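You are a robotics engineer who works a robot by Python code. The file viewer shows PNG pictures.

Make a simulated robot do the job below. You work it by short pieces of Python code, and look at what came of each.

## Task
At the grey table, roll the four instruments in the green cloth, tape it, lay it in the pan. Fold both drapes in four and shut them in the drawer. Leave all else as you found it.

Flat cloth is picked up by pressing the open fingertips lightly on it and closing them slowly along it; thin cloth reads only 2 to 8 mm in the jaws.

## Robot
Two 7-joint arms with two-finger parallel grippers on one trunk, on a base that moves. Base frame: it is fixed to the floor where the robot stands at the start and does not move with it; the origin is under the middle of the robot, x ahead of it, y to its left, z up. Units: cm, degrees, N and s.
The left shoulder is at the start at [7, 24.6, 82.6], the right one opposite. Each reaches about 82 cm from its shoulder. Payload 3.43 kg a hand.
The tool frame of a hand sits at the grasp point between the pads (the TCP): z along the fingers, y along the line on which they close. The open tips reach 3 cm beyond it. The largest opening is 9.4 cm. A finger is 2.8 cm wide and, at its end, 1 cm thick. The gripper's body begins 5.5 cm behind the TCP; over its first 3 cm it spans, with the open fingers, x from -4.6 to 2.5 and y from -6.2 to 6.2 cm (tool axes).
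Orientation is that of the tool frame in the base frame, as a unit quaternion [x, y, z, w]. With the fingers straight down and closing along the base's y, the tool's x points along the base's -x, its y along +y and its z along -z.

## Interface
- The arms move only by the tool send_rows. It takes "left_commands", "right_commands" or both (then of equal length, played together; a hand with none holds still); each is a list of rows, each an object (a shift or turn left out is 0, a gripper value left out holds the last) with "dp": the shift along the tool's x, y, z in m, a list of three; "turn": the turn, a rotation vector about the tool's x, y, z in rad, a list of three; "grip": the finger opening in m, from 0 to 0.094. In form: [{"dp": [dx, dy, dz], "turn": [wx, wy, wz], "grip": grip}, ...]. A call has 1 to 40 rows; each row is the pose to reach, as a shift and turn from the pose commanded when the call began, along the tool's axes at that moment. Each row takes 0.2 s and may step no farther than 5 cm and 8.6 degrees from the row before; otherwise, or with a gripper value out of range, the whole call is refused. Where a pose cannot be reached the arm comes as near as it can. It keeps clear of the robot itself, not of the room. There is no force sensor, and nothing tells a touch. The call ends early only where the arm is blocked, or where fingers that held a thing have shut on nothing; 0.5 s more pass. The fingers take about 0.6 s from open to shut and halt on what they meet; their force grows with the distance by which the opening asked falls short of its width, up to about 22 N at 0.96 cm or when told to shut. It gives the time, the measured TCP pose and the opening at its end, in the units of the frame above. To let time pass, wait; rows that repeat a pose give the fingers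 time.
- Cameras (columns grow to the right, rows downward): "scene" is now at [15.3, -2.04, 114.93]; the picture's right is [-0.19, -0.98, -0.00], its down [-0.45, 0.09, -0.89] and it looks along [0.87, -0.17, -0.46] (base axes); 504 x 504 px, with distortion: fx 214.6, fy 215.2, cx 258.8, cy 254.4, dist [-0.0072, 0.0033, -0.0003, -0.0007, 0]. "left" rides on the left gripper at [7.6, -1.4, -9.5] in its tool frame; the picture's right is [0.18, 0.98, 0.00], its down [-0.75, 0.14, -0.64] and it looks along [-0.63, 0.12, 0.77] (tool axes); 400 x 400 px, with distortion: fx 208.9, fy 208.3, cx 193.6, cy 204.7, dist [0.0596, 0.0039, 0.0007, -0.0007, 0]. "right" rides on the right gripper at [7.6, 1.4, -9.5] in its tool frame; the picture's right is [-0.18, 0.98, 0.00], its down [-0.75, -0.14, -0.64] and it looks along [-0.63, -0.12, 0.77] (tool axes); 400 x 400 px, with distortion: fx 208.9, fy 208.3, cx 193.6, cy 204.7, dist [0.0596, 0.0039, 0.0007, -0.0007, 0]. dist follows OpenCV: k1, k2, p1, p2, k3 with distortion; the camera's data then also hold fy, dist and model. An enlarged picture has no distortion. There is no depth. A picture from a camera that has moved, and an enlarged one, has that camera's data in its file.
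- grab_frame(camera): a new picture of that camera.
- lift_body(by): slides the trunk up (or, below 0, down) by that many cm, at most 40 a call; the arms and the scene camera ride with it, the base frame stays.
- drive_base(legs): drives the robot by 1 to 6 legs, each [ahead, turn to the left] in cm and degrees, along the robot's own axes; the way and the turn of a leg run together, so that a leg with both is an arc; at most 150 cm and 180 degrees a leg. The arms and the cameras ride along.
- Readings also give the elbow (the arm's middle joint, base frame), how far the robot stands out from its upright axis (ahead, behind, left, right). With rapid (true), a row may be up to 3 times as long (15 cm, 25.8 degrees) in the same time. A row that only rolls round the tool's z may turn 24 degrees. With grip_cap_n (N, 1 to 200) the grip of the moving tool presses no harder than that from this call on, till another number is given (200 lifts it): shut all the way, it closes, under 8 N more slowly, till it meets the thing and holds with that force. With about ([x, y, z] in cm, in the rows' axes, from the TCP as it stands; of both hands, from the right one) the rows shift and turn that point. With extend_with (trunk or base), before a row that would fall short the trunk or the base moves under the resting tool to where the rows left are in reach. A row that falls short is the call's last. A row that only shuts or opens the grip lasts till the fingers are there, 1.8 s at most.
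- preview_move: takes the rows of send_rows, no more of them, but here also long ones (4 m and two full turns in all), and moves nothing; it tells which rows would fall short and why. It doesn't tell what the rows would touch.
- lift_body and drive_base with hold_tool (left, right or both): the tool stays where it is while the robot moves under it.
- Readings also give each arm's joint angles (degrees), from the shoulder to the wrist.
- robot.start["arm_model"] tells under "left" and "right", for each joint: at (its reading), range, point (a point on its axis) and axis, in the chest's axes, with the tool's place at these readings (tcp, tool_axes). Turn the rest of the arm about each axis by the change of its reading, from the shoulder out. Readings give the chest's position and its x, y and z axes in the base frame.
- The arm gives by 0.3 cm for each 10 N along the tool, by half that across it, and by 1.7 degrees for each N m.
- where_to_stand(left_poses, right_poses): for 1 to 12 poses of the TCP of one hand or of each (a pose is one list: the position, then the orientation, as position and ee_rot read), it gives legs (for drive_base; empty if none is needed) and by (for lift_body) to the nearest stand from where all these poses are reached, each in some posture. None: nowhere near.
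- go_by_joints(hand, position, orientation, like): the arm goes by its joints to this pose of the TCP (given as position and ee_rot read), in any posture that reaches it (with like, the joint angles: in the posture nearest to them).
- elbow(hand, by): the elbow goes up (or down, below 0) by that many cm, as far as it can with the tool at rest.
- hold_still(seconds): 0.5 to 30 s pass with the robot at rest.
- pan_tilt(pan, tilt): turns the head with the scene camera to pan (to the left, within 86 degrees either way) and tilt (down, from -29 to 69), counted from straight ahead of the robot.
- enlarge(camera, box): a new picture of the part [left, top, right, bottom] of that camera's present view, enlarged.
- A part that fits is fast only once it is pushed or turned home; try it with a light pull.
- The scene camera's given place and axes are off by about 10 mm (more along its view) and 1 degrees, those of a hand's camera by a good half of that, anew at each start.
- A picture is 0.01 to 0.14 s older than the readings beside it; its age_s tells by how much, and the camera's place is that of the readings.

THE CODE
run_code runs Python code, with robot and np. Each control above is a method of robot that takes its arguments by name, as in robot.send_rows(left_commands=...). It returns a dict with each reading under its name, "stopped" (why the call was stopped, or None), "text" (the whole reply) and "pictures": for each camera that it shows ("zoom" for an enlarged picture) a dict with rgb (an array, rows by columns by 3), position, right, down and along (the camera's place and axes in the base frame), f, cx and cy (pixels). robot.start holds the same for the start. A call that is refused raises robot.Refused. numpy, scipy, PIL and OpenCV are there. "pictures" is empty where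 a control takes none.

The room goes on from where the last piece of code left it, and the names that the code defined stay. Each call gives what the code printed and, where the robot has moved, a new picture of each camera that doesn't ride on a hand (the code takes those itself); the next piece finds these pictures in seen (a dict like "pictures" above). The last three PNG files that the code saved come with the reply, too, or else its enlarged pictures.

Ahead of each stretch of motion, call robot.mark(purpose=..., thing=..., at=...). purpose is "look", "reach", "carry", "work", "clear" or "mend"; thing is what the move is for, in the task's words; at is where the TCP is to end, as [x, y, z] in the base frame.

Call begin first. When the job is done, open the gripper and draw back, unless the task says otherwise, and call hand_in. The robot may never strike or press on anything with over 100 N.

Request:
begin()

```text
The code runs in /workdir/runs/start0.
clock: 0.0
left_position: [57.43, 8.6, 96.64]
left_ee_rot: [0.0, 1.0, -0.001, -0.001]
left_gripper_width: 9.39
left_joint angles: [134.4, -10.5, 23.2, 21.8, 48.9, -146.6, 78.8]
left_elbow: [29.1, 18.2, 100.4]
right_position: [36.66, -21.31, 91.33]
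right_ee_rot: [-0.001, 1.0, 0.0, 0.001]
right_gripper_width: 9.39
right_joint angles: [151.9, 53.5, 68.4, 110.2, 3.2, -134.3, 105.8]
right_elbow: [17.1, -46.3, 99.2]
trunk travel left (down, up): [-40.6, 43.4]
robot x, y, heading: [-0.19, 0.24, 0.1]
stands out: [63.0, 27.0, 31.0, 54.0]
chest position: [0.01, -0.01, 82.56]
chest axes: [[1.0, 0.0, -0.0001], [0.0, 1.0, 0.0001], [0.0001, -0.0001, 1.0]]
head pan, tilt: [-11.2, 27.2]
at 0 s; pictures: scene
```

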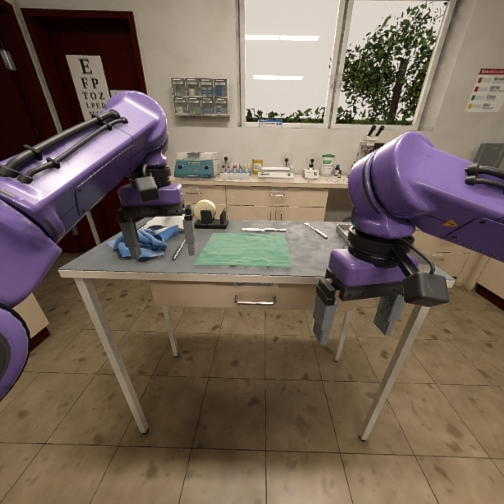

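```python
from PIL import Image
import json
s=robot.start
print(s.keys())
print({k:v for k,v in s.items() if k not in('pictures','text')})
p=s['pictures']['scene']
print({k:v for k,v in p.items() if k!='rgb'})
r=robot.enlarge(camera='scene',box=[60,170,260,320])
print(r['text'])
Image.fromarray(r['pictures']['zoom']['rgb']).save('a.png')
r=robot.enlarge(camera='scene',box=[180,170,380,320])
Image.fromarray(r['pictures']['zoom']['rgb']).save('b.png')
print({k:v for k,v in r['pictures']['zoom'].items() if k!='rgb'}, r['pictures']['zoom']['rgb'].shape)
l=robot.grab_frame(camera='left');rr=robot.grab_frame(camera='right')
Image.fromarray(np.hstack([l['pictures']['left']['rgb'],rr['pictures']['right']['rgb']])).save('c.png')
```

```text
dict_keys(['stopped', 'text', 'clock', 'left_position', 'left_ee_rot', 'left_gripper_width', 'left_joint angles', 'left_elbow', 'right_position', 'right_ee_rot', 'right_gripper_width', 'right_joint angles', 'right_elbow', 'trunk travel left (down, up)', 'robot x, y, heading', 'stands out', 'chest position', 'chest axes', 'head pan, tilt', 'pictures', 'arm_model'])
{'stopped': None, 'clock': 0.0, 'left_position': [57.43, 8.6, 96.64], 'left_ee_rot': [0.0, 1.0, -0.001, -0.001], 'left_gripper_width': 9.39, 'left_joint angles': [134.4, -10.5, 23.2, 21.8, 48.9, -146.6, 78.8], 'left_elbow': [29.1, 18.2, 100.4], 'right_position': [36.66, -21.31, 91.33], 'right_ee_rot': [-0.001, 1.0, 0.0, 0.001], 'right_gripper_width': 9.39, 'right_joint angles': [151.9, 53.5, 68.4, 110.2, 3.2, -134.3, 105.8], 'right_elbow': [17.1, -46.3, 99.2], 'trunk travel left (down, up)': [-40.6, 43.4], 'robot x, y, heading': [-0.19, 0.24, 0.1], 'stands out': [63.0, 27.0, 31.0, 54.0], 'chest position': [0.01, -0.01, 82.56], 'chest axes': [[1.0, 0.0, -0.0001], [0.0, 1.0, 0.0001],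 [0.0001, -0.0001, 1.0]], 'head pan, tilt': [-11.2, 27.2], 'arm_model': {'left': {'at': [134.36, -10.45, 23.22, 21.8, 48.93, -146.65, 78.8], 'range': [[-66.0, 170.0], [-23.0, 147.0], [-147.0, 147.0], [2.0, 144.0], [-164.0, 164.0], [-164.0, 164.0], [-172.0, 172.0]], 'point': [[6.99, 17.72, 0.01], [6.99, 24.64, 0.01], [13.09, 23.06, 5.98], [29.1, 18.24, 17.82], [37.58, 15.76, 24.55], [57.42, 8.66, 33.1], [57.42, 8.65, 27.6]], 'axis': [[0.0, -1.0, 0.0001], [-0.6993, 0.0001, 0.7148], [-0.703, 0.1813, -0.6877], [0.3949, 0.9037, -0.1654], [-0.8724, 0.3124, -0.376], [-0.8491, -0.1667, 0.5012], [0.0009, 0.0019, 1.0]], 'slides': [False, False, False, False, False, False, False], 'tcp': [57.4, 8.62, 14.1], 'tool_axes': [[-1.0, 0.0006, 0.0009], [0.0006, 1.0, -0.0019], [-0.0009, -0.0019, -1.0]]}, 'right': {'at': [151.9, 53.49, 68.38, 110.19, 3.16, -134.33, 105.76], 'range': [[-66.0, 170.0], [-23.0, 147.0], [-147.0, 147.0], [2.0, 144.0], [-164.0, 164.0], [-164.0, 164.0], [-172.0, 172.0]], 'point': [[6.99, -17.7, 0.01], [6.99, -24.62, 0.01], [9.42, -31.6, 4.57], [17.11, -46.25, 16.65], [24.35, -39.39, 21.55], [36.6, -21.28, 27.79], [36.61, -21.28, 22.29]], 'axis': [[0.0, -1.0, 0.0001], [0.8822, -0.0001, -0.4709], [0.2802, -0.8037, 0.525], [-0.6806, 0.2193, 0.699], [0.5386, 0.7966, 0.2745], [0.8341, 0.2357, -0.4986], [0.002, -0.0004, -1.0]], 'slides': [False, False, False, False, False, False, False], 'tcp': [36.63, -21.28, 8.79], 'tool_axes': [[-1.0, -0.0009, -0.0019], [-0.0009, 1.0, -0.0004], [0.002, -0.0004, -1.0]]}}}
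{'position': array([ 15.3 ,  -2.04, 114.93]), 'right': array([-1.935e-01, -9.811e-01, -1.000e-04]), 'down': array([-0.4489,  0.0886, -0.8892]), 'along': array([ 0.8724, -0.172 , -0.4575]), 'f': 214.6, 'cx': 258.8, 'cy': 254.4, 'fy': 215.2, 'dist': array([-0.0072,  0.0033, -0.0003, -0.0007,  0.    ]), 'model': 'radial', 'age_s': 0.029}
2.51 times; it has an f, cx and cy of its own
{'position': array([ 15.3 ,  -2.04, 114.93]), 'right': array([-1.935e-01, -9.811e-01, -1.000e-04]), 'down': array([-0.4489,  0.0886, -0.8892]), 'along': array([ 0.8724, -0.172 , -0.4575]), 'f': 539.3, 'cx': 198.0, 'cy': 275.5, 'age_s': 0.029} (504, 504, 3)
at 0 s; pictures: a.png, b.png, c.png
```

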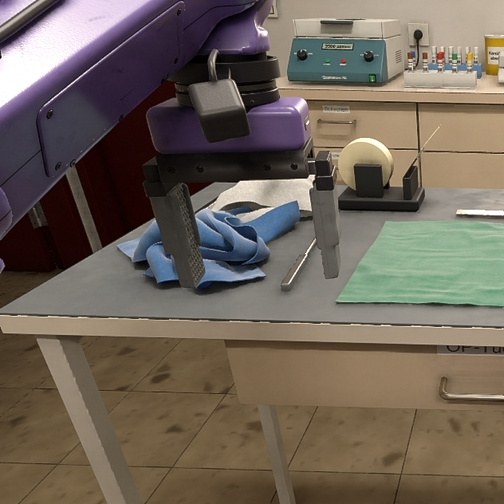

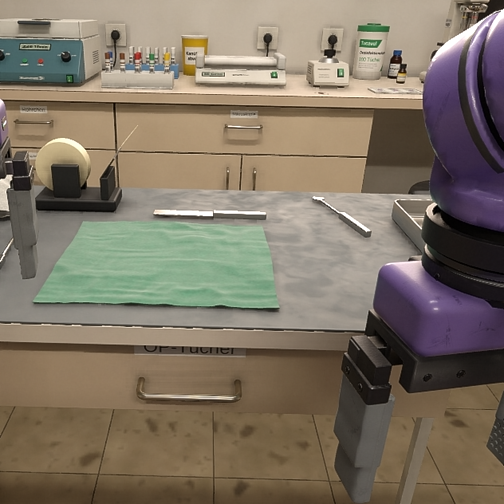

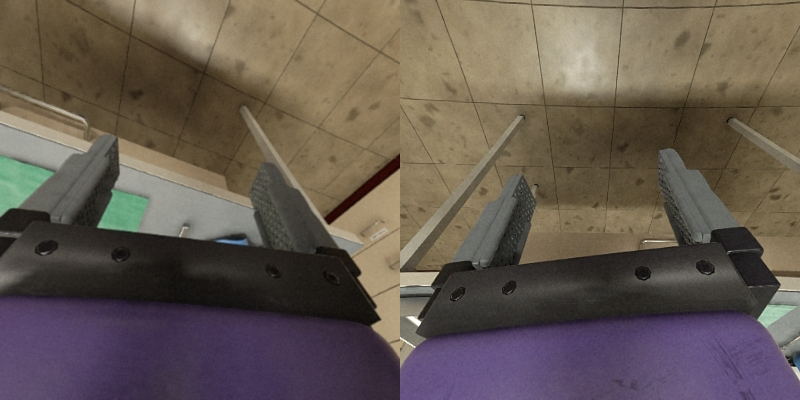

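```python
import cv2
from scipy.spatial.transform import Rotation as R, Slerp
def ray(p,u,v):
    if 'dist' in p and p['dist'] is not None:
        K=np.array([[p['f'],0,p['cx']],[0,p.get('fy',p['f']),p['cy']],[0,0,1.]])
        x,y=cv2.undistortPoints(np.array([[[u,v]]],float),K,np.array(p['dist'],float))[0,0]
    else:
        x=(u-p['cx'])/p['f'];y=(v-p['cy'])/p.get('fy',p['f'])
    d=np.array(p['right'])*x+np.array(p['down'])*y+np.array(p['along'])
    return np.array(p['position'],float),d/np.linalg.norm(d)
def onz(p,u,v,z):
    o,d=ray(p,u,v);return o+d*(z-o[2])/d[2]
def proj(p,X):
    X=np.atleast_2d(np.array(X,float))-np.array(p['position'])
    c=np.stack([X@p['right'],X@p['down'],X@p['along']],1)
    K=np.array([[p['f'],0,p['cx']],[0,p.get('fy',p['f']),p['cy']],[0,0,1.]])
    d=np.array(p['dist'],float) if 'dist' in p else np.zeros(5)
    return cv2.projectPoints(c,np.zeros(3),np.zeros(3),K,d)[0][:,0]
def tri(obs):
    A=np.zeros((3,3));b=np.zeros(3);rs=[]
    for p,u,v in obs:
        o,d=ray(p,u,v);M=np.eye(3)-np.outer(d,d);A+=M;b+=M@o;rs.append((o,M))
    X=np.linalg.solve(A,b)
    return X,[round(float(np.linalg.norm(M@(X-o))),2) for o,M in rs]
np.set_printoptions(precision=2,suppress=True,linewidth=150)
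P0=s['pictures']['scene']
for n,uv in dict(fl=(144,434),fr=(363,441),bl=(176,357),br=(337,362)).items(): print(n,onz(P0,*uv,0))
for z in (70,72,75,78):
    print(z,[onz(P0,*uv,z) for uv in [(59,270),(456,277),(195,265),(291,267),(288,234),(212,233)]])
Image.fromarray(P0['rgb']).resize((1512,1512),Image.LANCZOS).save('a.png')
r=robot.enlarge(camera='scene',box=[100,190,200,290]);Z1=r['pictures']['zoom']
Image.fromarray(Z1['rgb']).resize((1008,1008),Image.LANCZOS).save('b.png')
r=robot.enlarge(camera='scene',box=[170,180,254,264]);Z2=r['pictures']['zoom']
Image.fromarray(Z2['rgb']).resize((1008,1008),Image.LANCZOS).save('c.png')
```

```text
fl [72.65 38.9  -0.  ]
fr [ 51.33 -55.58   0.  ]
bl [110.73  30.44   0.  ]
br [ 88.61 -63.91  -0.  ]
70 [array([103.06,  62.45,  70.  ]), array([ 67.92, -89.13,  70.  ]), array([96.66,  9.08, 70.  ]), array([ 87.34, -29.73,  70.  ]), array([122.28, -39.84,  70.  ]), array([132.08,   1.99,  70.  ])]
72 [array([99.16, 59.58, 72.  ]), array([ 65.57, -85.26,  72.  ]), array([93.04,  8.58, 72.  ]), array([ 84.13, -28.5 ,  72.  ]), array([117.52, -38.16,  72.  ]), array([126.88,   1.81,  72.  ])]
75 [array([93.3 , 55.27, 75.  ]), array([ 62.06, -79.44,  75.  ]), array([87.61,  7.84, 75.  ]), array([ 79.32, -26.65,  75.  ]), array([110.38, -35.63,  75.  ]), array([119.08,   1.54,  75.  ])]
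78 [array([87.44, 50.97, 78.  ]), array([ 58.55, -73.63,  78.  ]), array([82.18,  7.1 , 78.  ]), array([ 74.51, -24.8 ,  78.  ]), array([103.23, -33.11,  78.  ]), array([111.28,   1.27,  78.  ])]
at 0 s; pictures: a.png, b.png, c.png
```

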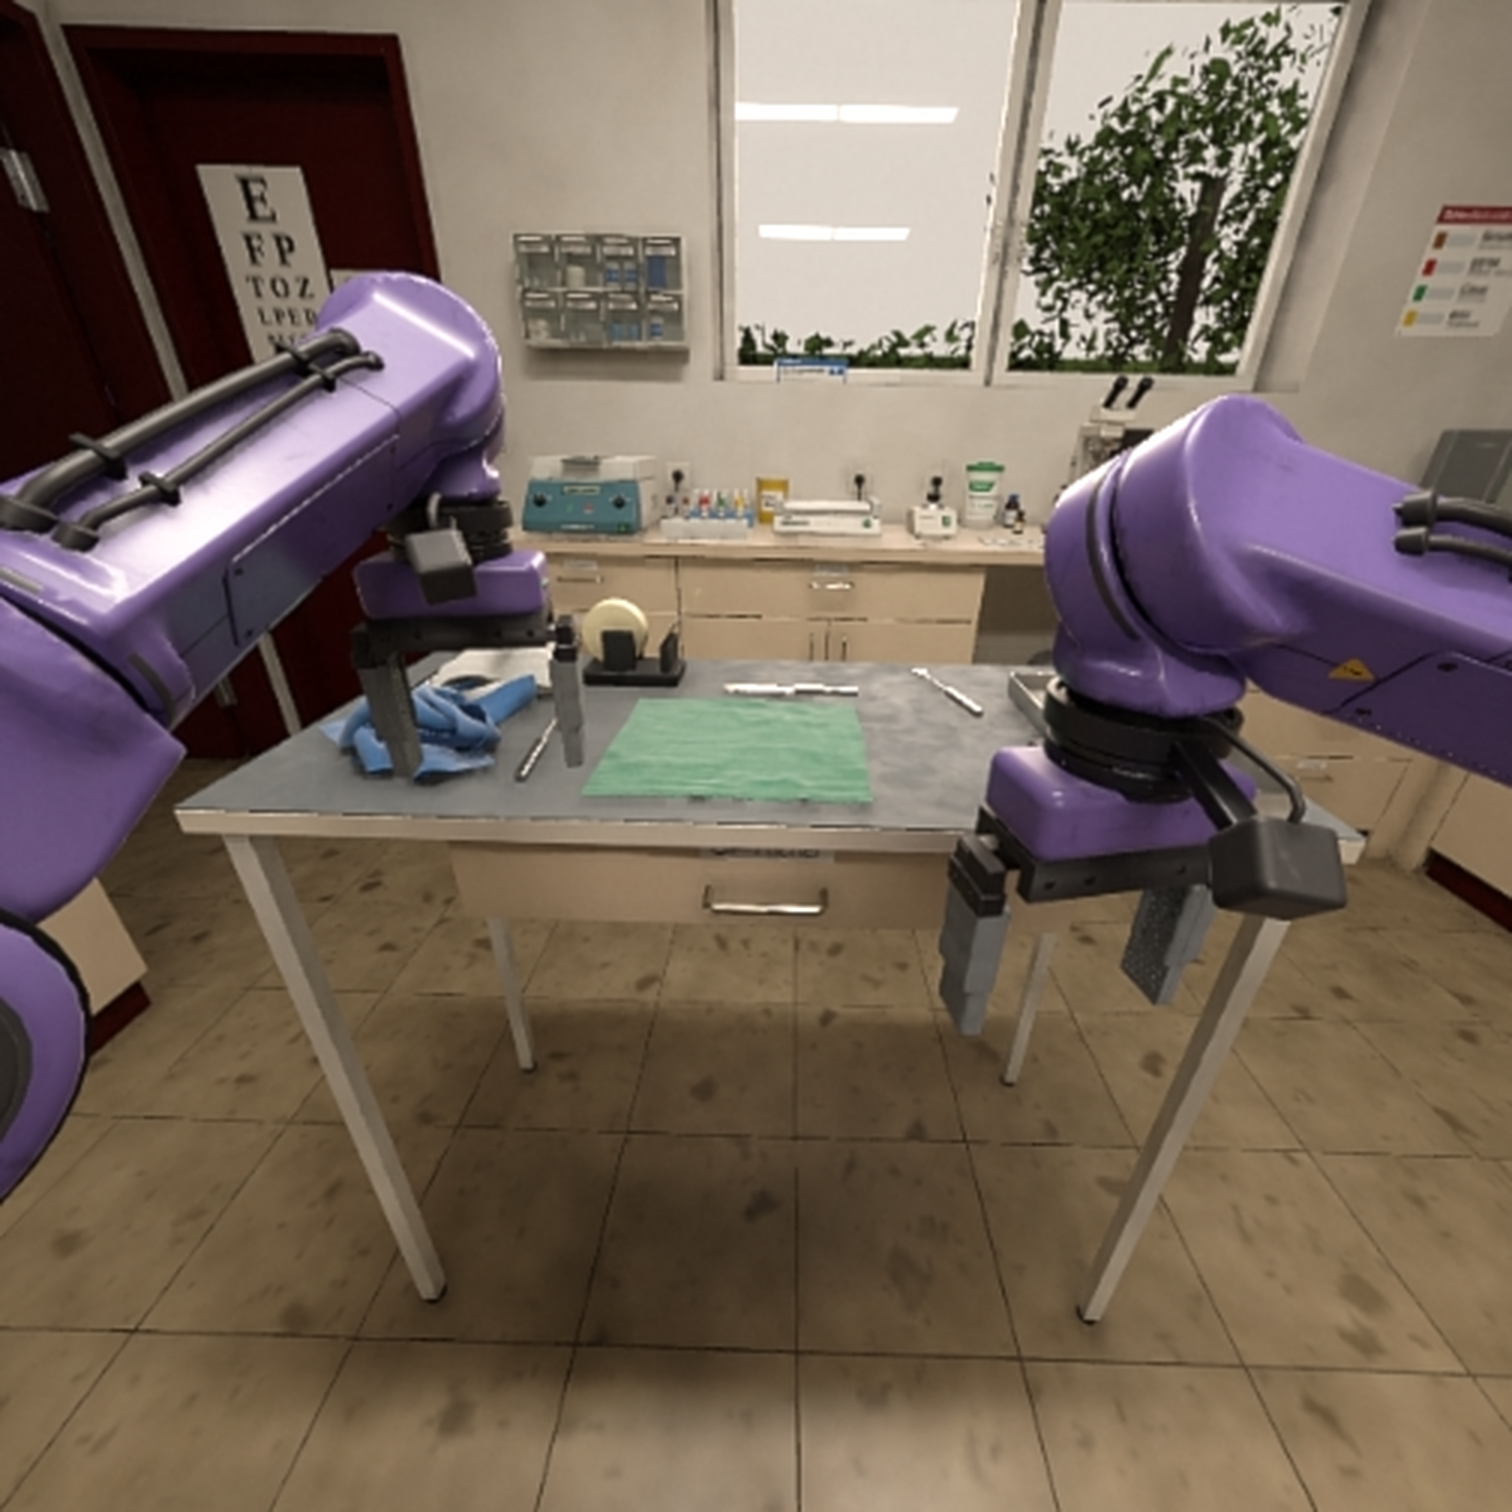

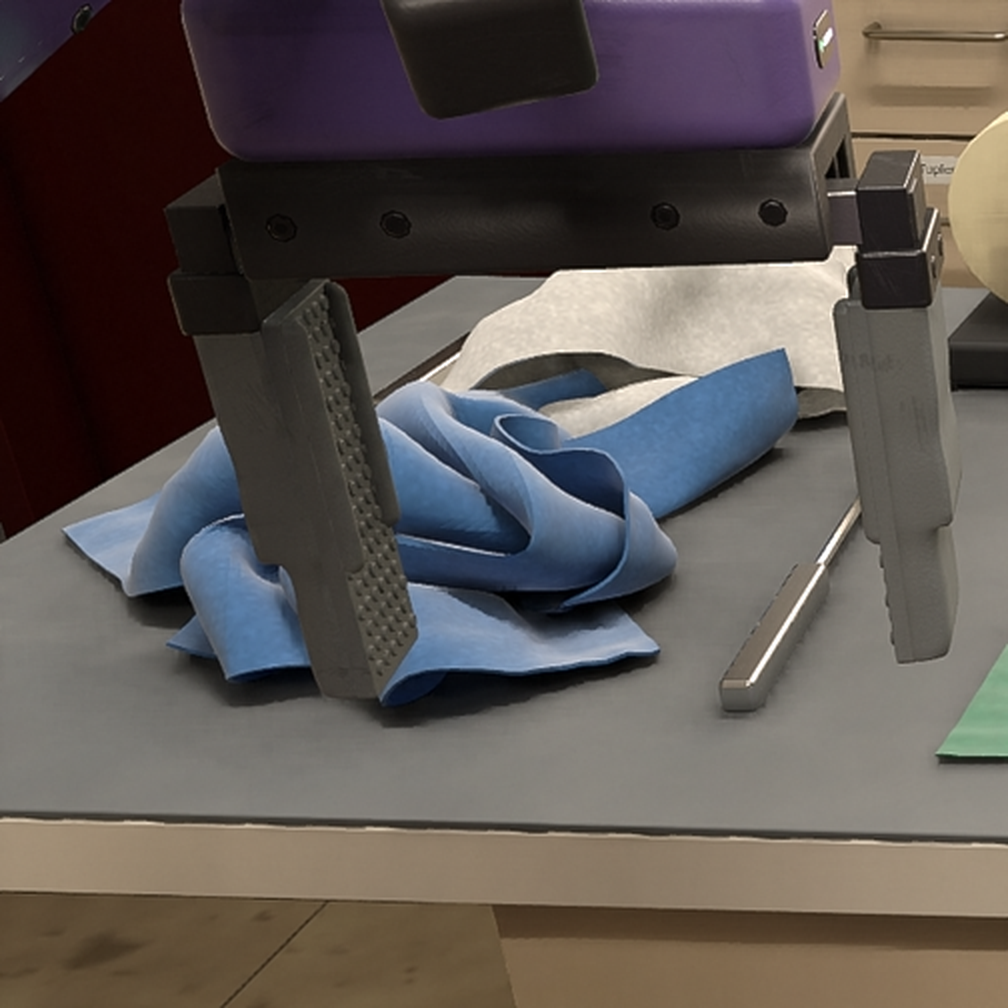

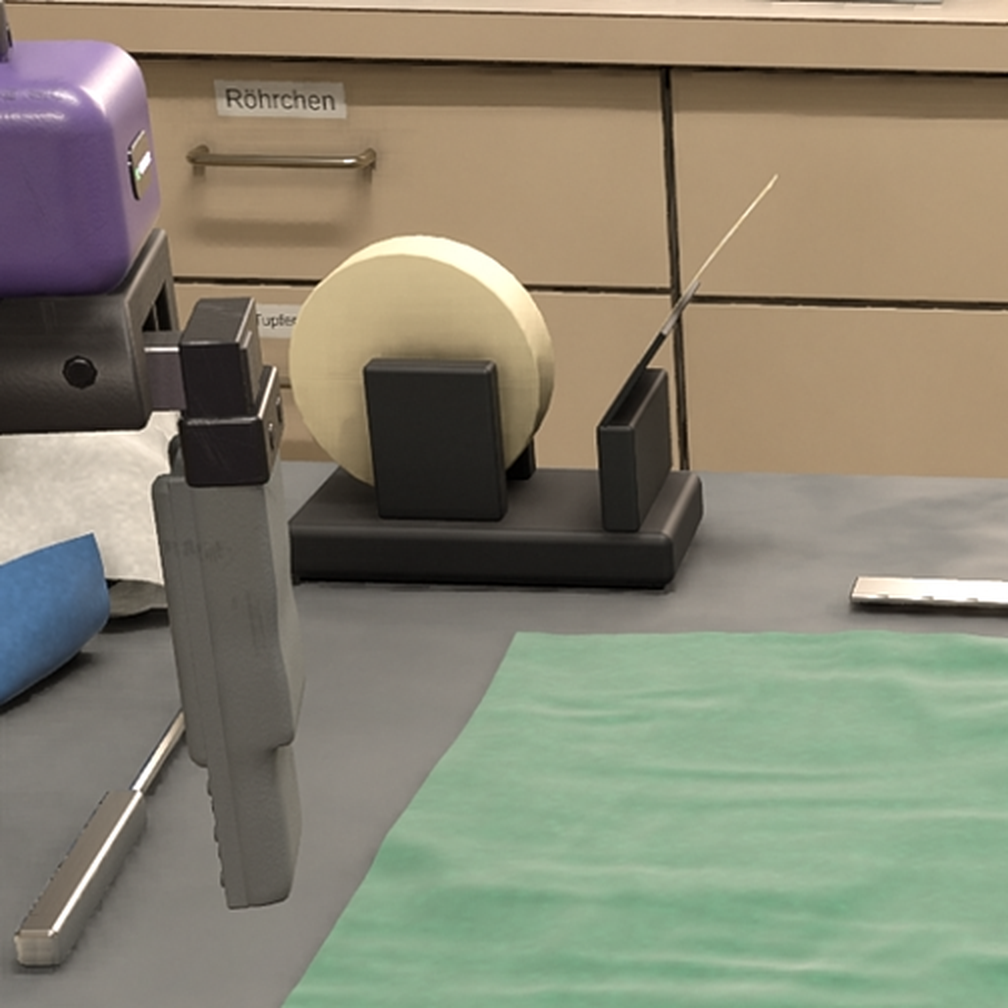

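```python
def big(p,name,k=2):
    im=Image.fromarray(p['rgb'] if isinstance(p,dict) else p)
    im.resize((int(im.width*k),int(im.height*k)),Image.LANCZOS).save(name)
def zoom(box,cam='scene',name=None,k=2):
    z=robot.enlarge(camera=cam,box=[int(b) for b in box])['pictures']['zoom']
    if name: big(z,name,k)
    return z
def grab(cam='scene'):
    return robot.grab_frame(camera=cam)['pictures'][cam]
Z0L=zoom([50,210,150,310]);Z0R=zoom([380,220,480,320]);Z0M=zoom([180,200,330,350])
robot.mark(purpose='look',thing='grey table',at=[57.4,8.6,131.6])
r=robot.lift_body(by=35)
r=robot.pan_tilt(pan=-11.2,tilt=45)
print(r['text'])
P1=grab()
big(P1,'a.png',3)
big(Z0L,'b.png');big(Z0R,'c.png')
```

```text
clock: 5.7
left_position: [57.42, 8.58, 131.62]
left_ee_rot: [0.0, 1.0, -0.001, -0.001]
left_gripper_width: 9.39
left_joint angles: [134.4, -10.5, 23.0, 21.8, 49.2, -146.7, 78.8]
left_elbow: [29.1, 18.2, 135.4]
right_position: [36.66, -21.35, 126.27]
right_ee_rot: [-0.001, 1.0, 0.0, 0.001]
right_gripper_width: 9.39
right_joint angles: [152.1, 53.5, 68.2, 110.3, 3.1, -134.2, 105.6]
right_elbow: [17.1, -46.3, 134.2]
trunk travel left (down, up): [-75.6, 8.4]
robot x, y, heading: [-0.19, 0.24, 0.1]
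stands out: [63.0, 27.0, 31.0, 54.0]
chest position: [0.02, -0.02, 117.53]
chest axes: [[1.0, 0.0, -0.0002], [0.0, 1.0, 0.0001], [0.0002, -0.0001, 1.0]]
head pan, tilt: [-11.2, 44.9]
at 6 s; pictures: scene, a.png, b.png, c.png
```

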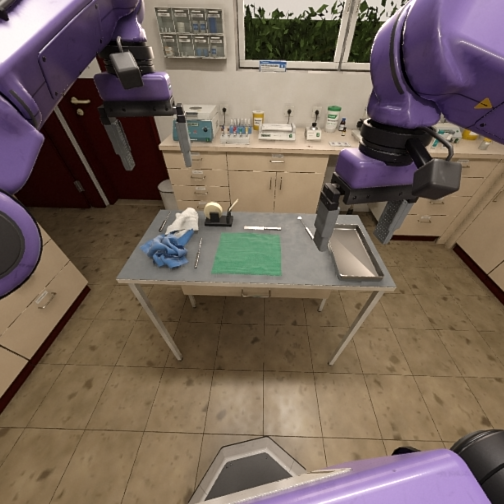

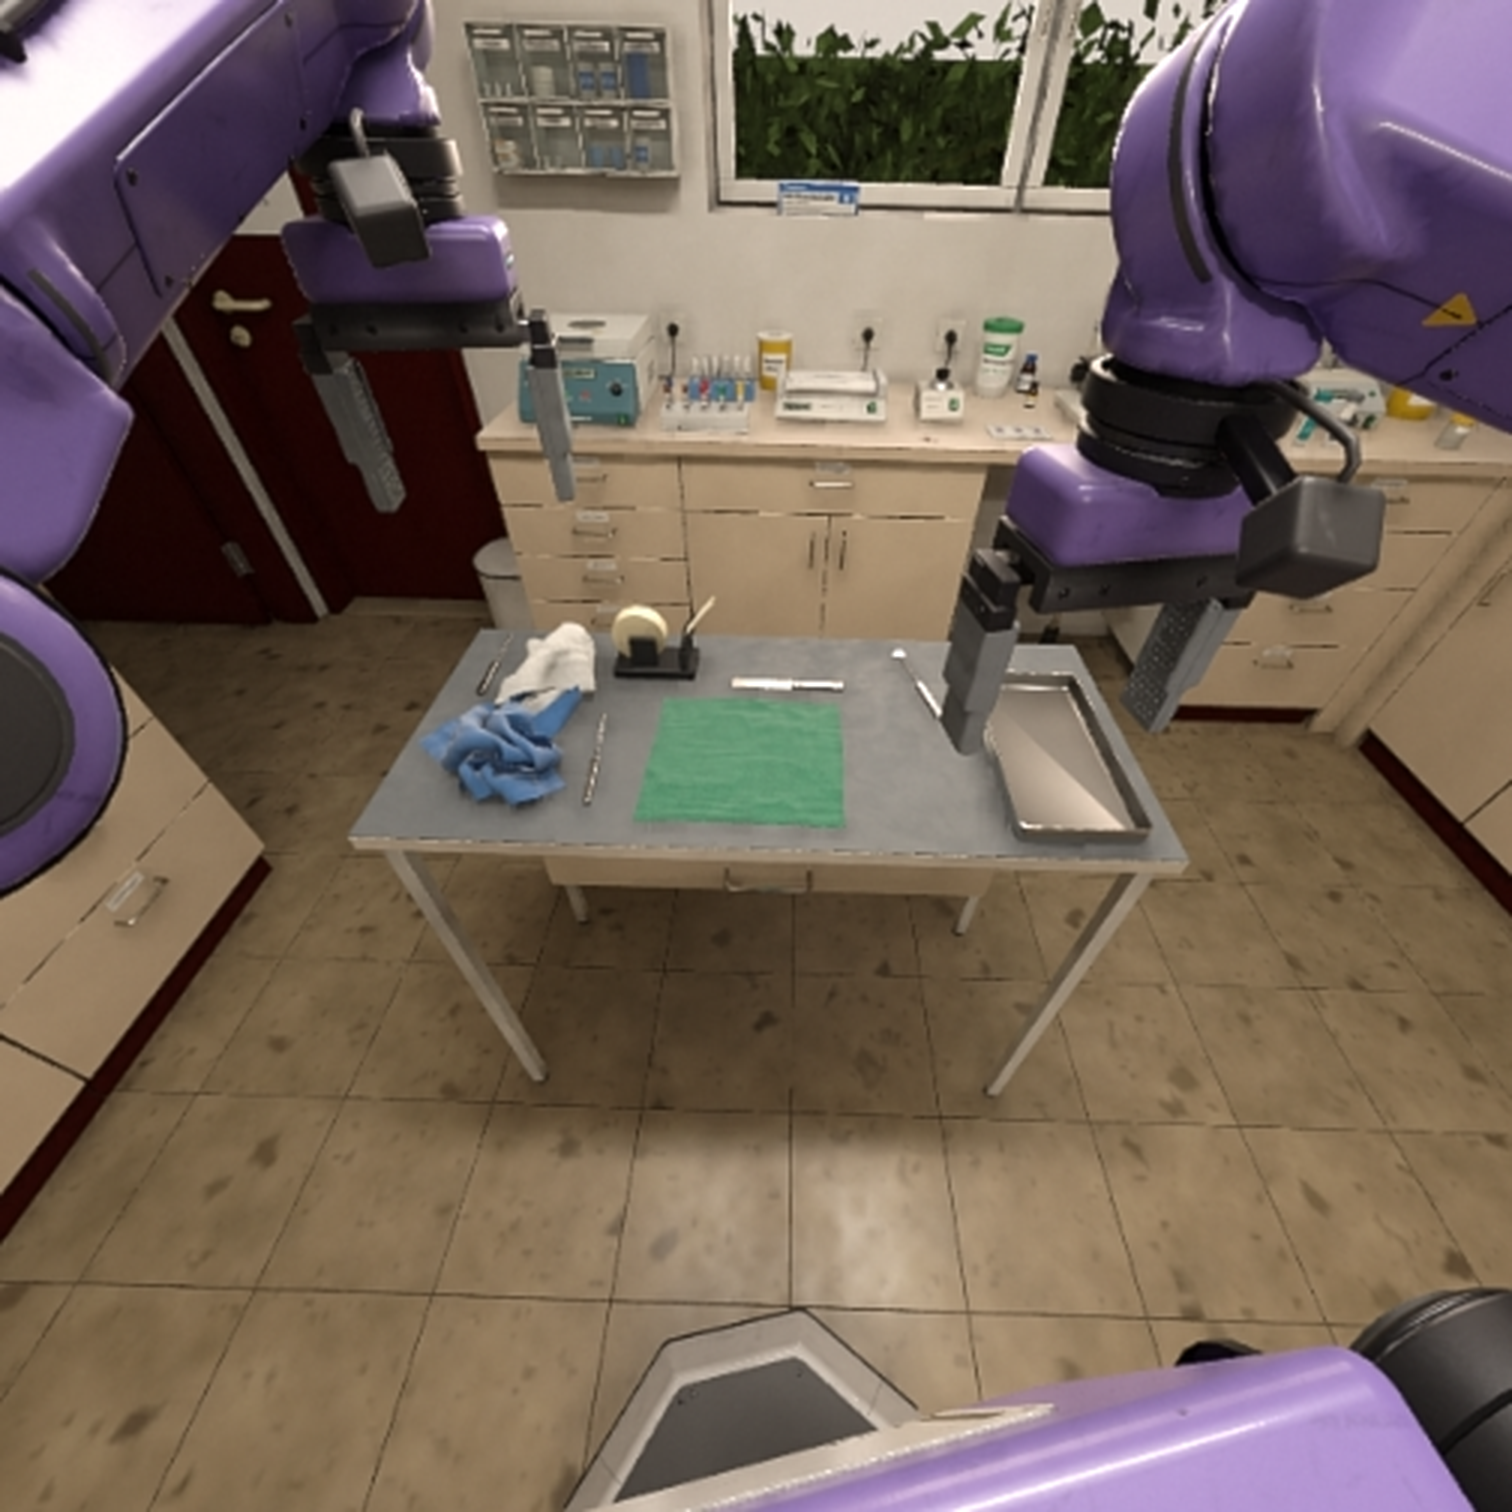

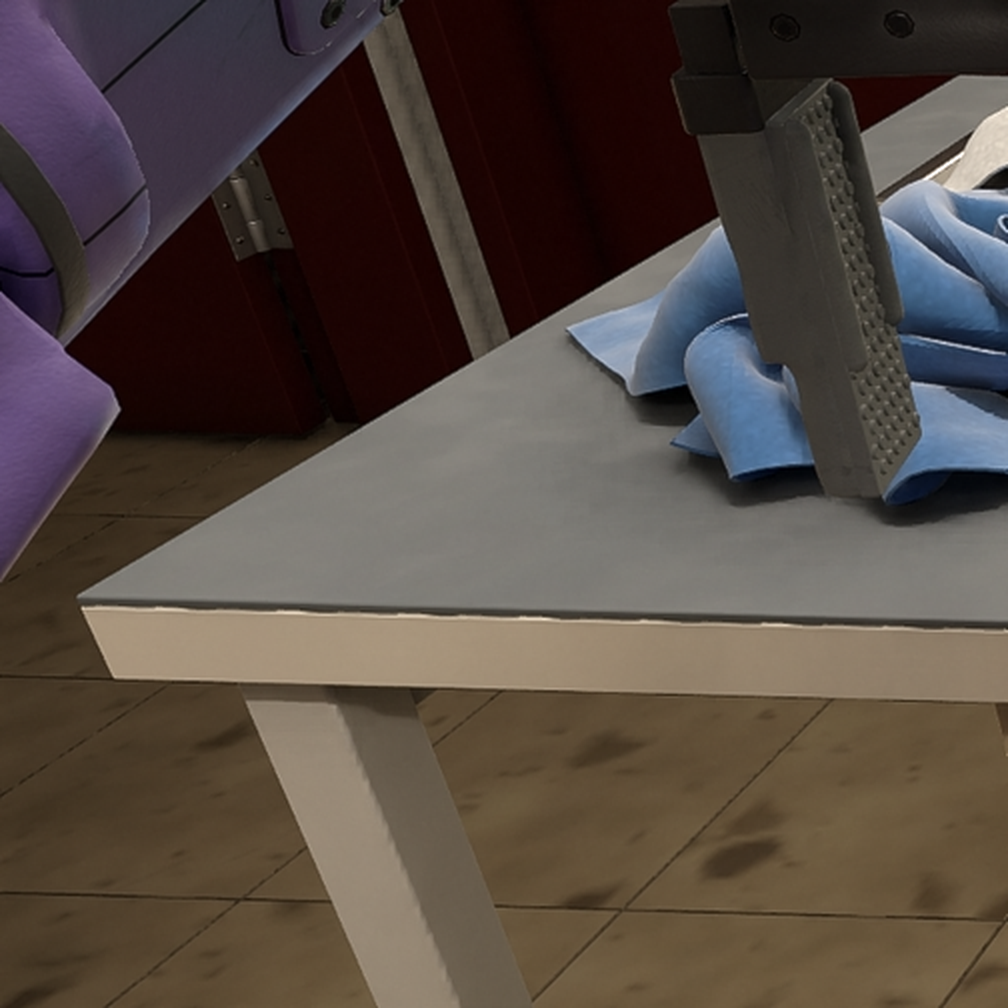

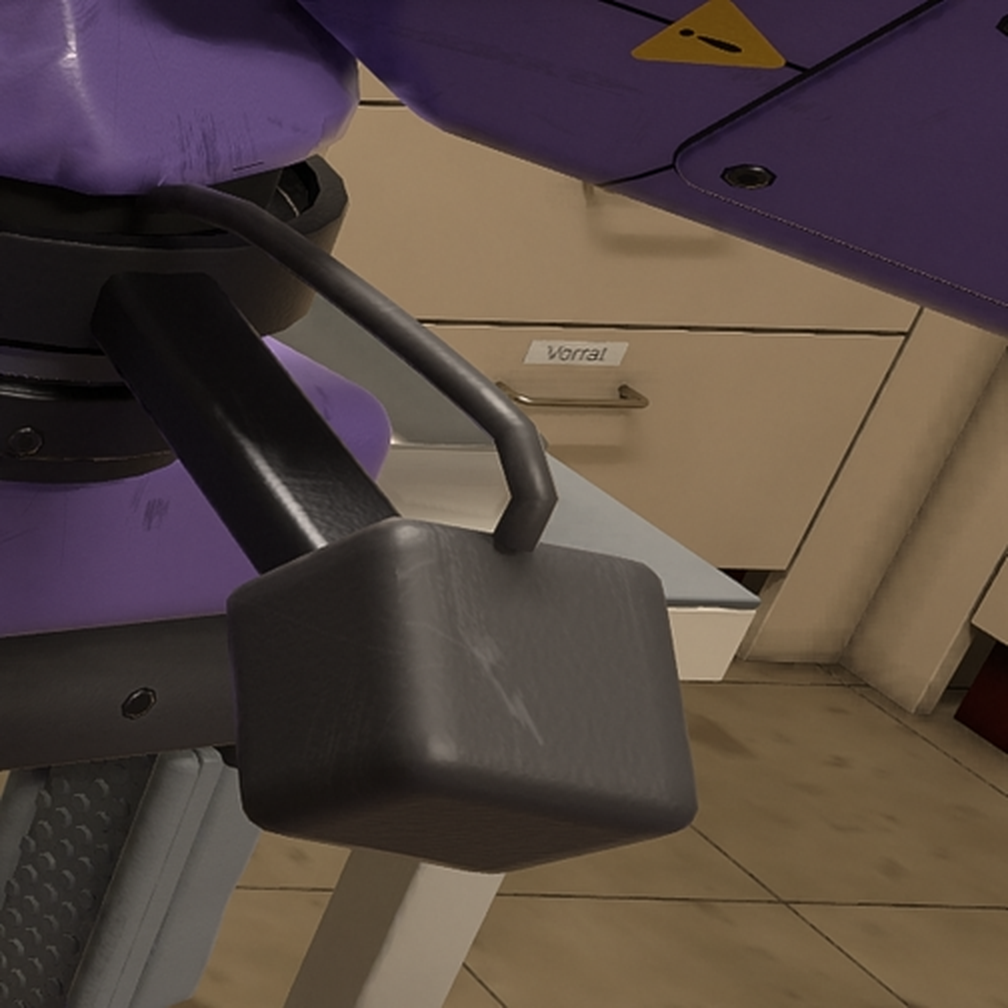

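```python
Z1L=zoom([110,190,210,290],name='a.png');Z1M=zoom([200,190,310,300],name='b.png');Z1R=zoom([295,195,405,305],name='c.png')
print(P1['position'])
```

```text
[ 14.05  -1.8  146.83]
at 6 s; pictures: a.png, b.png, c.png
```

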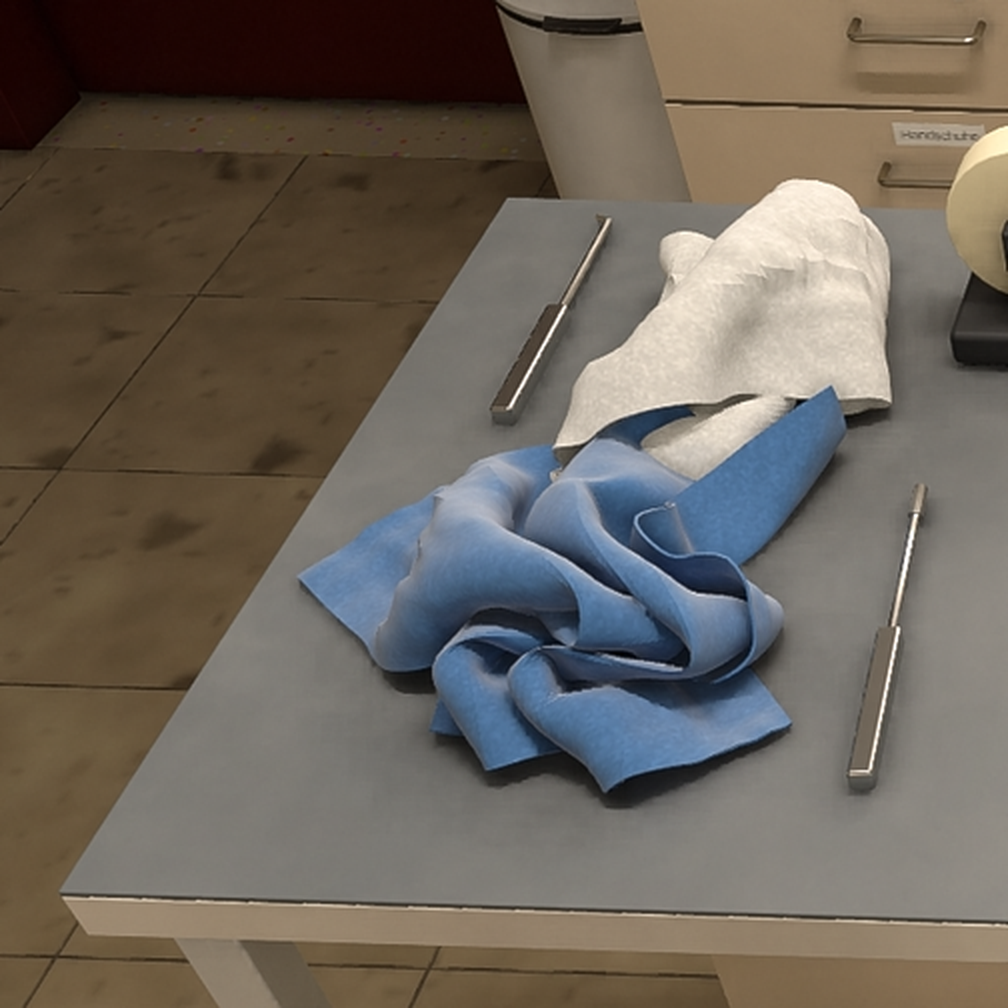

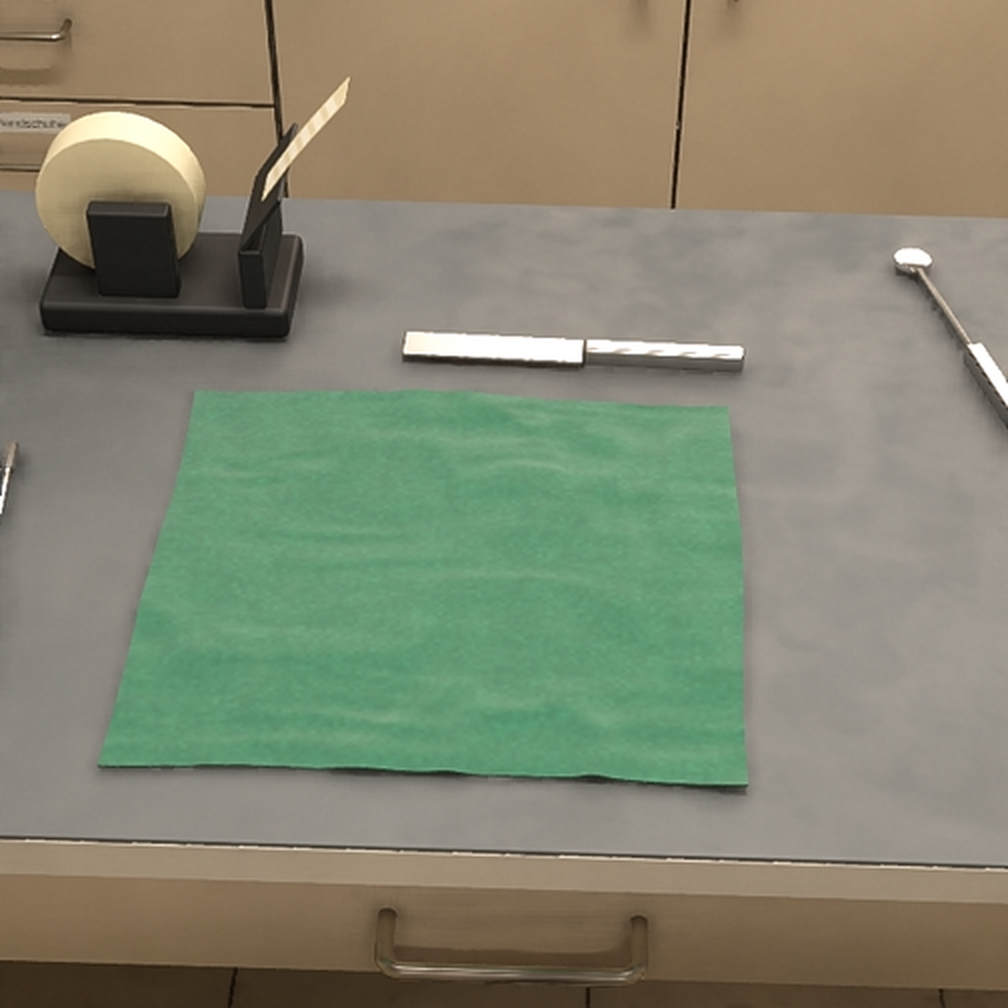

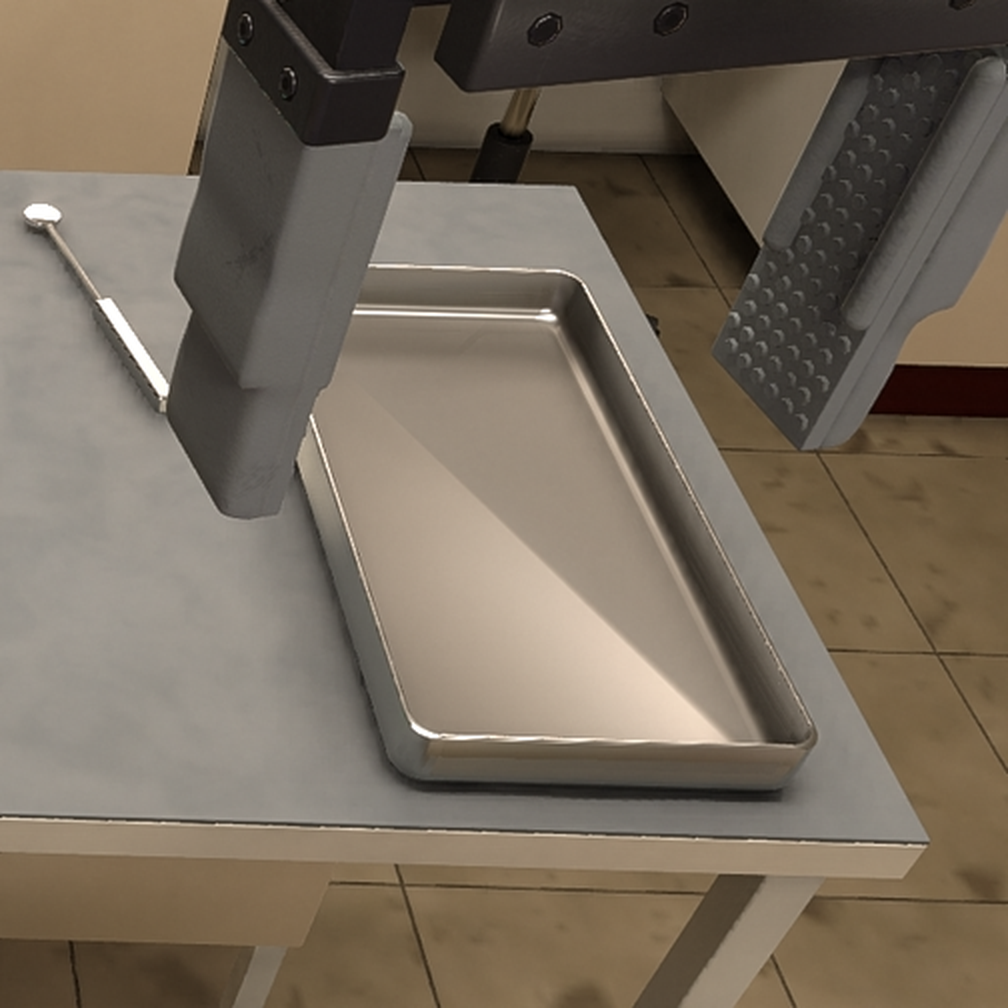

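```python
def px(u,v,k=2): return ((u+.5)/k-.5,(v+.5)/k-.5)
FL,e=tri([(Z0L,*px(78,597)),(Z1L,*px(61,891))]);print(FL,e)
FR,e=tri([(Z0R,*px(759,599)),(Z1R,*px(929,839))]);print(FR,e)
print(tri([(Z0L,*px(567,328)),(Z1L,*px(298,578))]))
print(tri([(Z2,*px(515,633)),(Z1M,*px(196,391))]))
print('tape tip',tri([(Z2,*px(775,176)),(Z1M,*px(348,88))]))
zt=(FL[2]+FR[2])/2
for n,(Z,u,v) in dict(BL=(Z1L,507,198),BR=(Z1R,574,186),g1=(Z1M,99,765),g2=(Z1M,748,783),g3=(Z1M,728,407),g4=(Z1M,196,391)).items(): print(n,onz(Z,*px(u,v),zt))
d=FL-FR;print(np.linalg.norm(d),np.degrees(np.arctan2(-d[0],d[1])))
```

```text
[71.04 39.01 86.69] [0.1, 0.1]
[ 49.37 -58.6   85.08] [0.01, 0.01]
(array([86.3 , 33.7 , 86.95]), [0.05, 0.05])
(array([90.52,  0.2 , 86.05]), [0.04, 0.04])
tape tip (array([96.47, -8.88, 98.19]), [0.0, 0.0])
BL [115.29  29.35  85.88]
BR [ 91.41 -66.85  85.88]
g1 [67.61  5.72 85.88]
g2 [ 61.64 -19.7   85.88]
g3 [ 84.52 -25.03  85.88]
g4 [90.73  0.17 85.88]
99.99781657575956 -12.514080316181916
at 6 s; pictures: none, as the robot has not moved
```

```python
import time, os
print(os.cpu_count())
lib='''
import numpy as np
from scipy.spatial.transform import Rotation as R, Slerp
from scipy.optimize import least_squares
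AM=robot.start['arm_model']
def fk(h,q,full=False):
    m=AM[h];Rm=np.eye(3);t=np.zeros(3);pts=[]
    for i in range(7):
        a=np.array(m['axis'][i]);a=a/np.linalg.norm(a);p=np.array(m['point'][i])
        pts.append(Rm@p+t)
        Ri=R.from_rotvec(a*np.radians(q[i]-m['at'][i])).as_matrix()
        t=Rm@(p-Ri@p)+t;Rm=Rm@Ri
    P=Rm@np.array(m['tcp'])+t;O=Rm@np.array(m['tool_axes']).T
    return (P,O,pts) if full else (P,O)
def ik(h,P,O,q0,w=0.003):
    lo,hi=np.array(AM[h]['range']).T
    q0=np.clip(q0,lo+.01,hi-.01)
    def f(q):
        p,o=fk(h,q);return np.r_[p-P,R.from_matrix(o@O.T).as_rotvec()*30,w*(q-q0)]
    s=least_squares(f,q0,bounds=(lo,hi),max_nfev=60);return s.x,np.linalg.norm(s.fun[:6])
'''
exec(lib)
for h in('left','right'): print(fk(h,r[h+'_joint angles'])[0]+r['chest position'],r[h+'_position'])
TH=np.radians(-12.5);T0=np.array([(FL[0]+FR[0])/2,(FL[1]+FR[1])/2,0]);RT=R.from_euler('z',TH).as_matrix()
toT=lambda X:(np.array(X,float)-T0)@RT
toB=lambda X:np.array(X,float)@RT.T+T0
print('robot',toT([0,0,0]))
for n,(Z,u,v) in dict(BL=(Z1L,507,198),BR=(Z1R,574,186),g1=(Z1M,99,765),g2=(Z1M,748,783),g3=(Z1M,728,407),g4=(Z1M,196,391),hook0=(Z1L,503,418),hook1=(Z1L,604,222),pr0=(Z1L,860,786),pr1=(Z1L,920,490),ch0=(Z1M,403,352),ch1=(Z1M,744,365),mi0=(Z1R,166,408),mi1=(Z1R,40,212),pan1=(Z1R,400,780),pan2=(Z1R,790,790)).items(): print(n,toT(onz(Z,*px(u,v),zt)))
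print('base front',onz(P1,*px(800,1308,3),20),onz(P1,*px(800,1308,3),0))
zoom([195,190,245,240],name='a.png')
```

```text
2
[ 57.4    8.59 131.65] [57.42, 8.58, 131.62]
[ 36.62 -21.3  126.31] [36.66, -21.35, 126.27]
robot [-60.9   -3.46   0.  ]
BL [45.31 50.15 85.88]
BR [ 42.81 -48.95  85.88]
g1 [ 3.87 16.76 85.88]
g2 [ 3.54 -9.36 85.88]
g3 [27.03 -9.61 85.88]
g4 [27.65 16.34 85.88]
hook0 [27.81 44.18 85.88]
hook1 [43.3  44.57 85.88]
pr0 [ 6.38 23.09 85.88]
pr1 [23.35 24.46 85.88]
ch0 [30.95  6.44 85.88]
ch1 [ 30.31 -10.55  85.88]
mi0 [ 23.95 -24.04  85.88]
mi1 [ 39.73 -19.81  85.88]
pan1 [  1.79 -29.77  85.88]
pan2 [  1.64 -44.94  85.88]
base front [23.9  -7.27 20.  ] [25.45 -8.13  0.  ]
at 6 s; pictures: a.png
```

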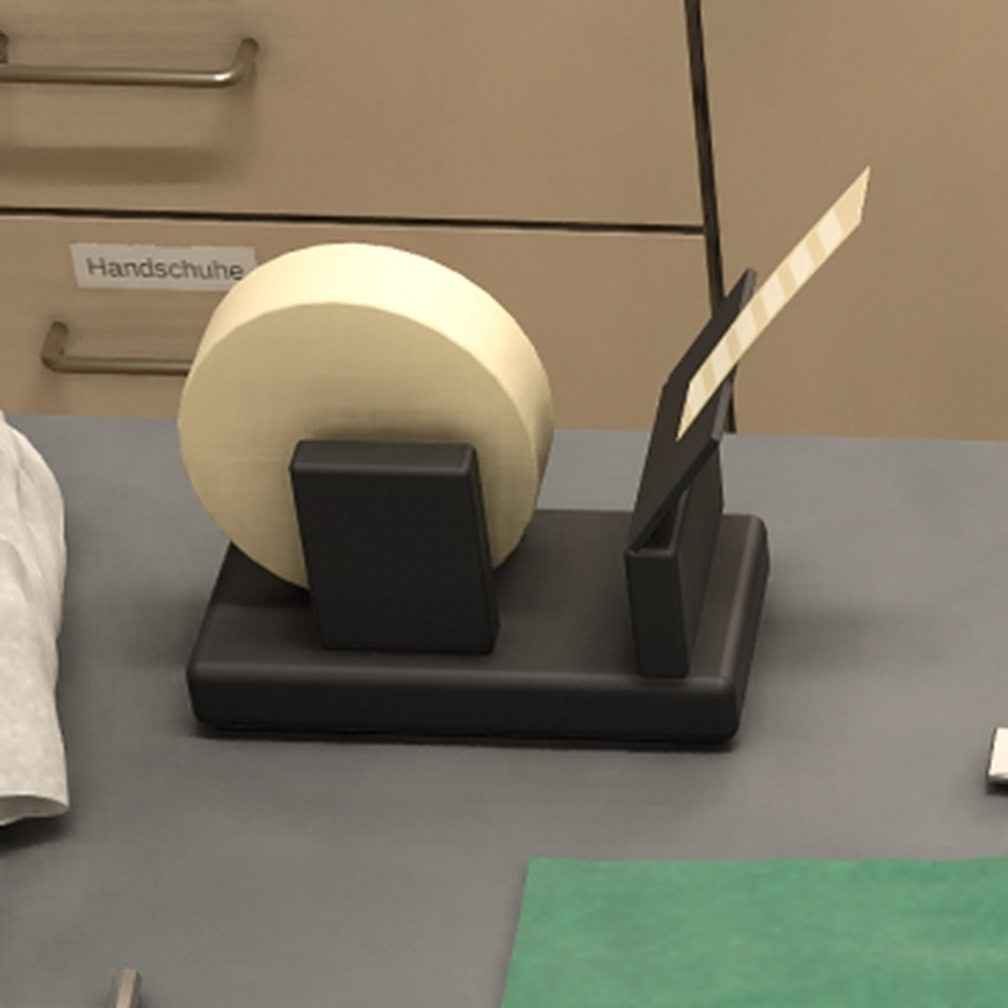

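```python
robot.mark(purpose='reach',thing='grey table',at=[90,-8,131.6])
t=time.time()
r=robot.drive_base(legs=[[32,-12.6]])
print(r['stopped'],time.time()-t)
r=robot.pan_tilt(pan=0,tilt=62)
print(r['text'],time.time()-t)
P2=grab();big(P2,'a.png',3)
print(toT(list(r['robot x, y, heading'][:2])+[0]),toT(r['chest position']),np.degrees(np.arctan2(r['chest axes'][0][1],r['chest axes'][0][0])))
HL2=grab('left');HR2=grab('right')
big(np.hstack([HL2['rgb'],HR2['rgb']]),'b.png',2)
```

```text
None 1.444251298904419
clock: 9.8
left_position: [90.13, -8.03, 131.64]
left_ee_rot: [0.112, 0.994, -0.001, -0.001]
left_gripper_width: 9.39
left_joint angles: [134.0, -10.6, 23.1, 21.0, 49.7, -147.6, 79.5]
left_elbow: [64.7, 7.6, 135.2]
right_position: [63.21, -32.55, 126.34]
right_ee_rot: [0.111, 0.994, 0.0, 0.001]
right_gripper_width: 9.39
right_joint angles: [152.1, 53.4, 68.1, 110.1, 3.2, -134.3, 105.6]
right_elbow: [38.59, -52.5, 134.2]
trunk travel left (down, up): [-75.5, 8.5]
robot x, y, heading: [32.24, -3.32, -13.1]
stands out: [63.0, 27.0, 31.0, 54.0]
chest position: [32.22, -3.62, 117.53]
chest axes: [[0.9749, -0.2226, -0.0001], [0.2226, 0.9749, 0.0001], [0.0001, -0.0001, 1.0]]
head pan, tilt: [-0.1, 61.9] 2.0309009552001953
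[-28.7    0.27   0.  ] [-28.66  -0.02 117.53] -12.86191533995976
at 10 s; pictures: scene, a.png, b.png
```

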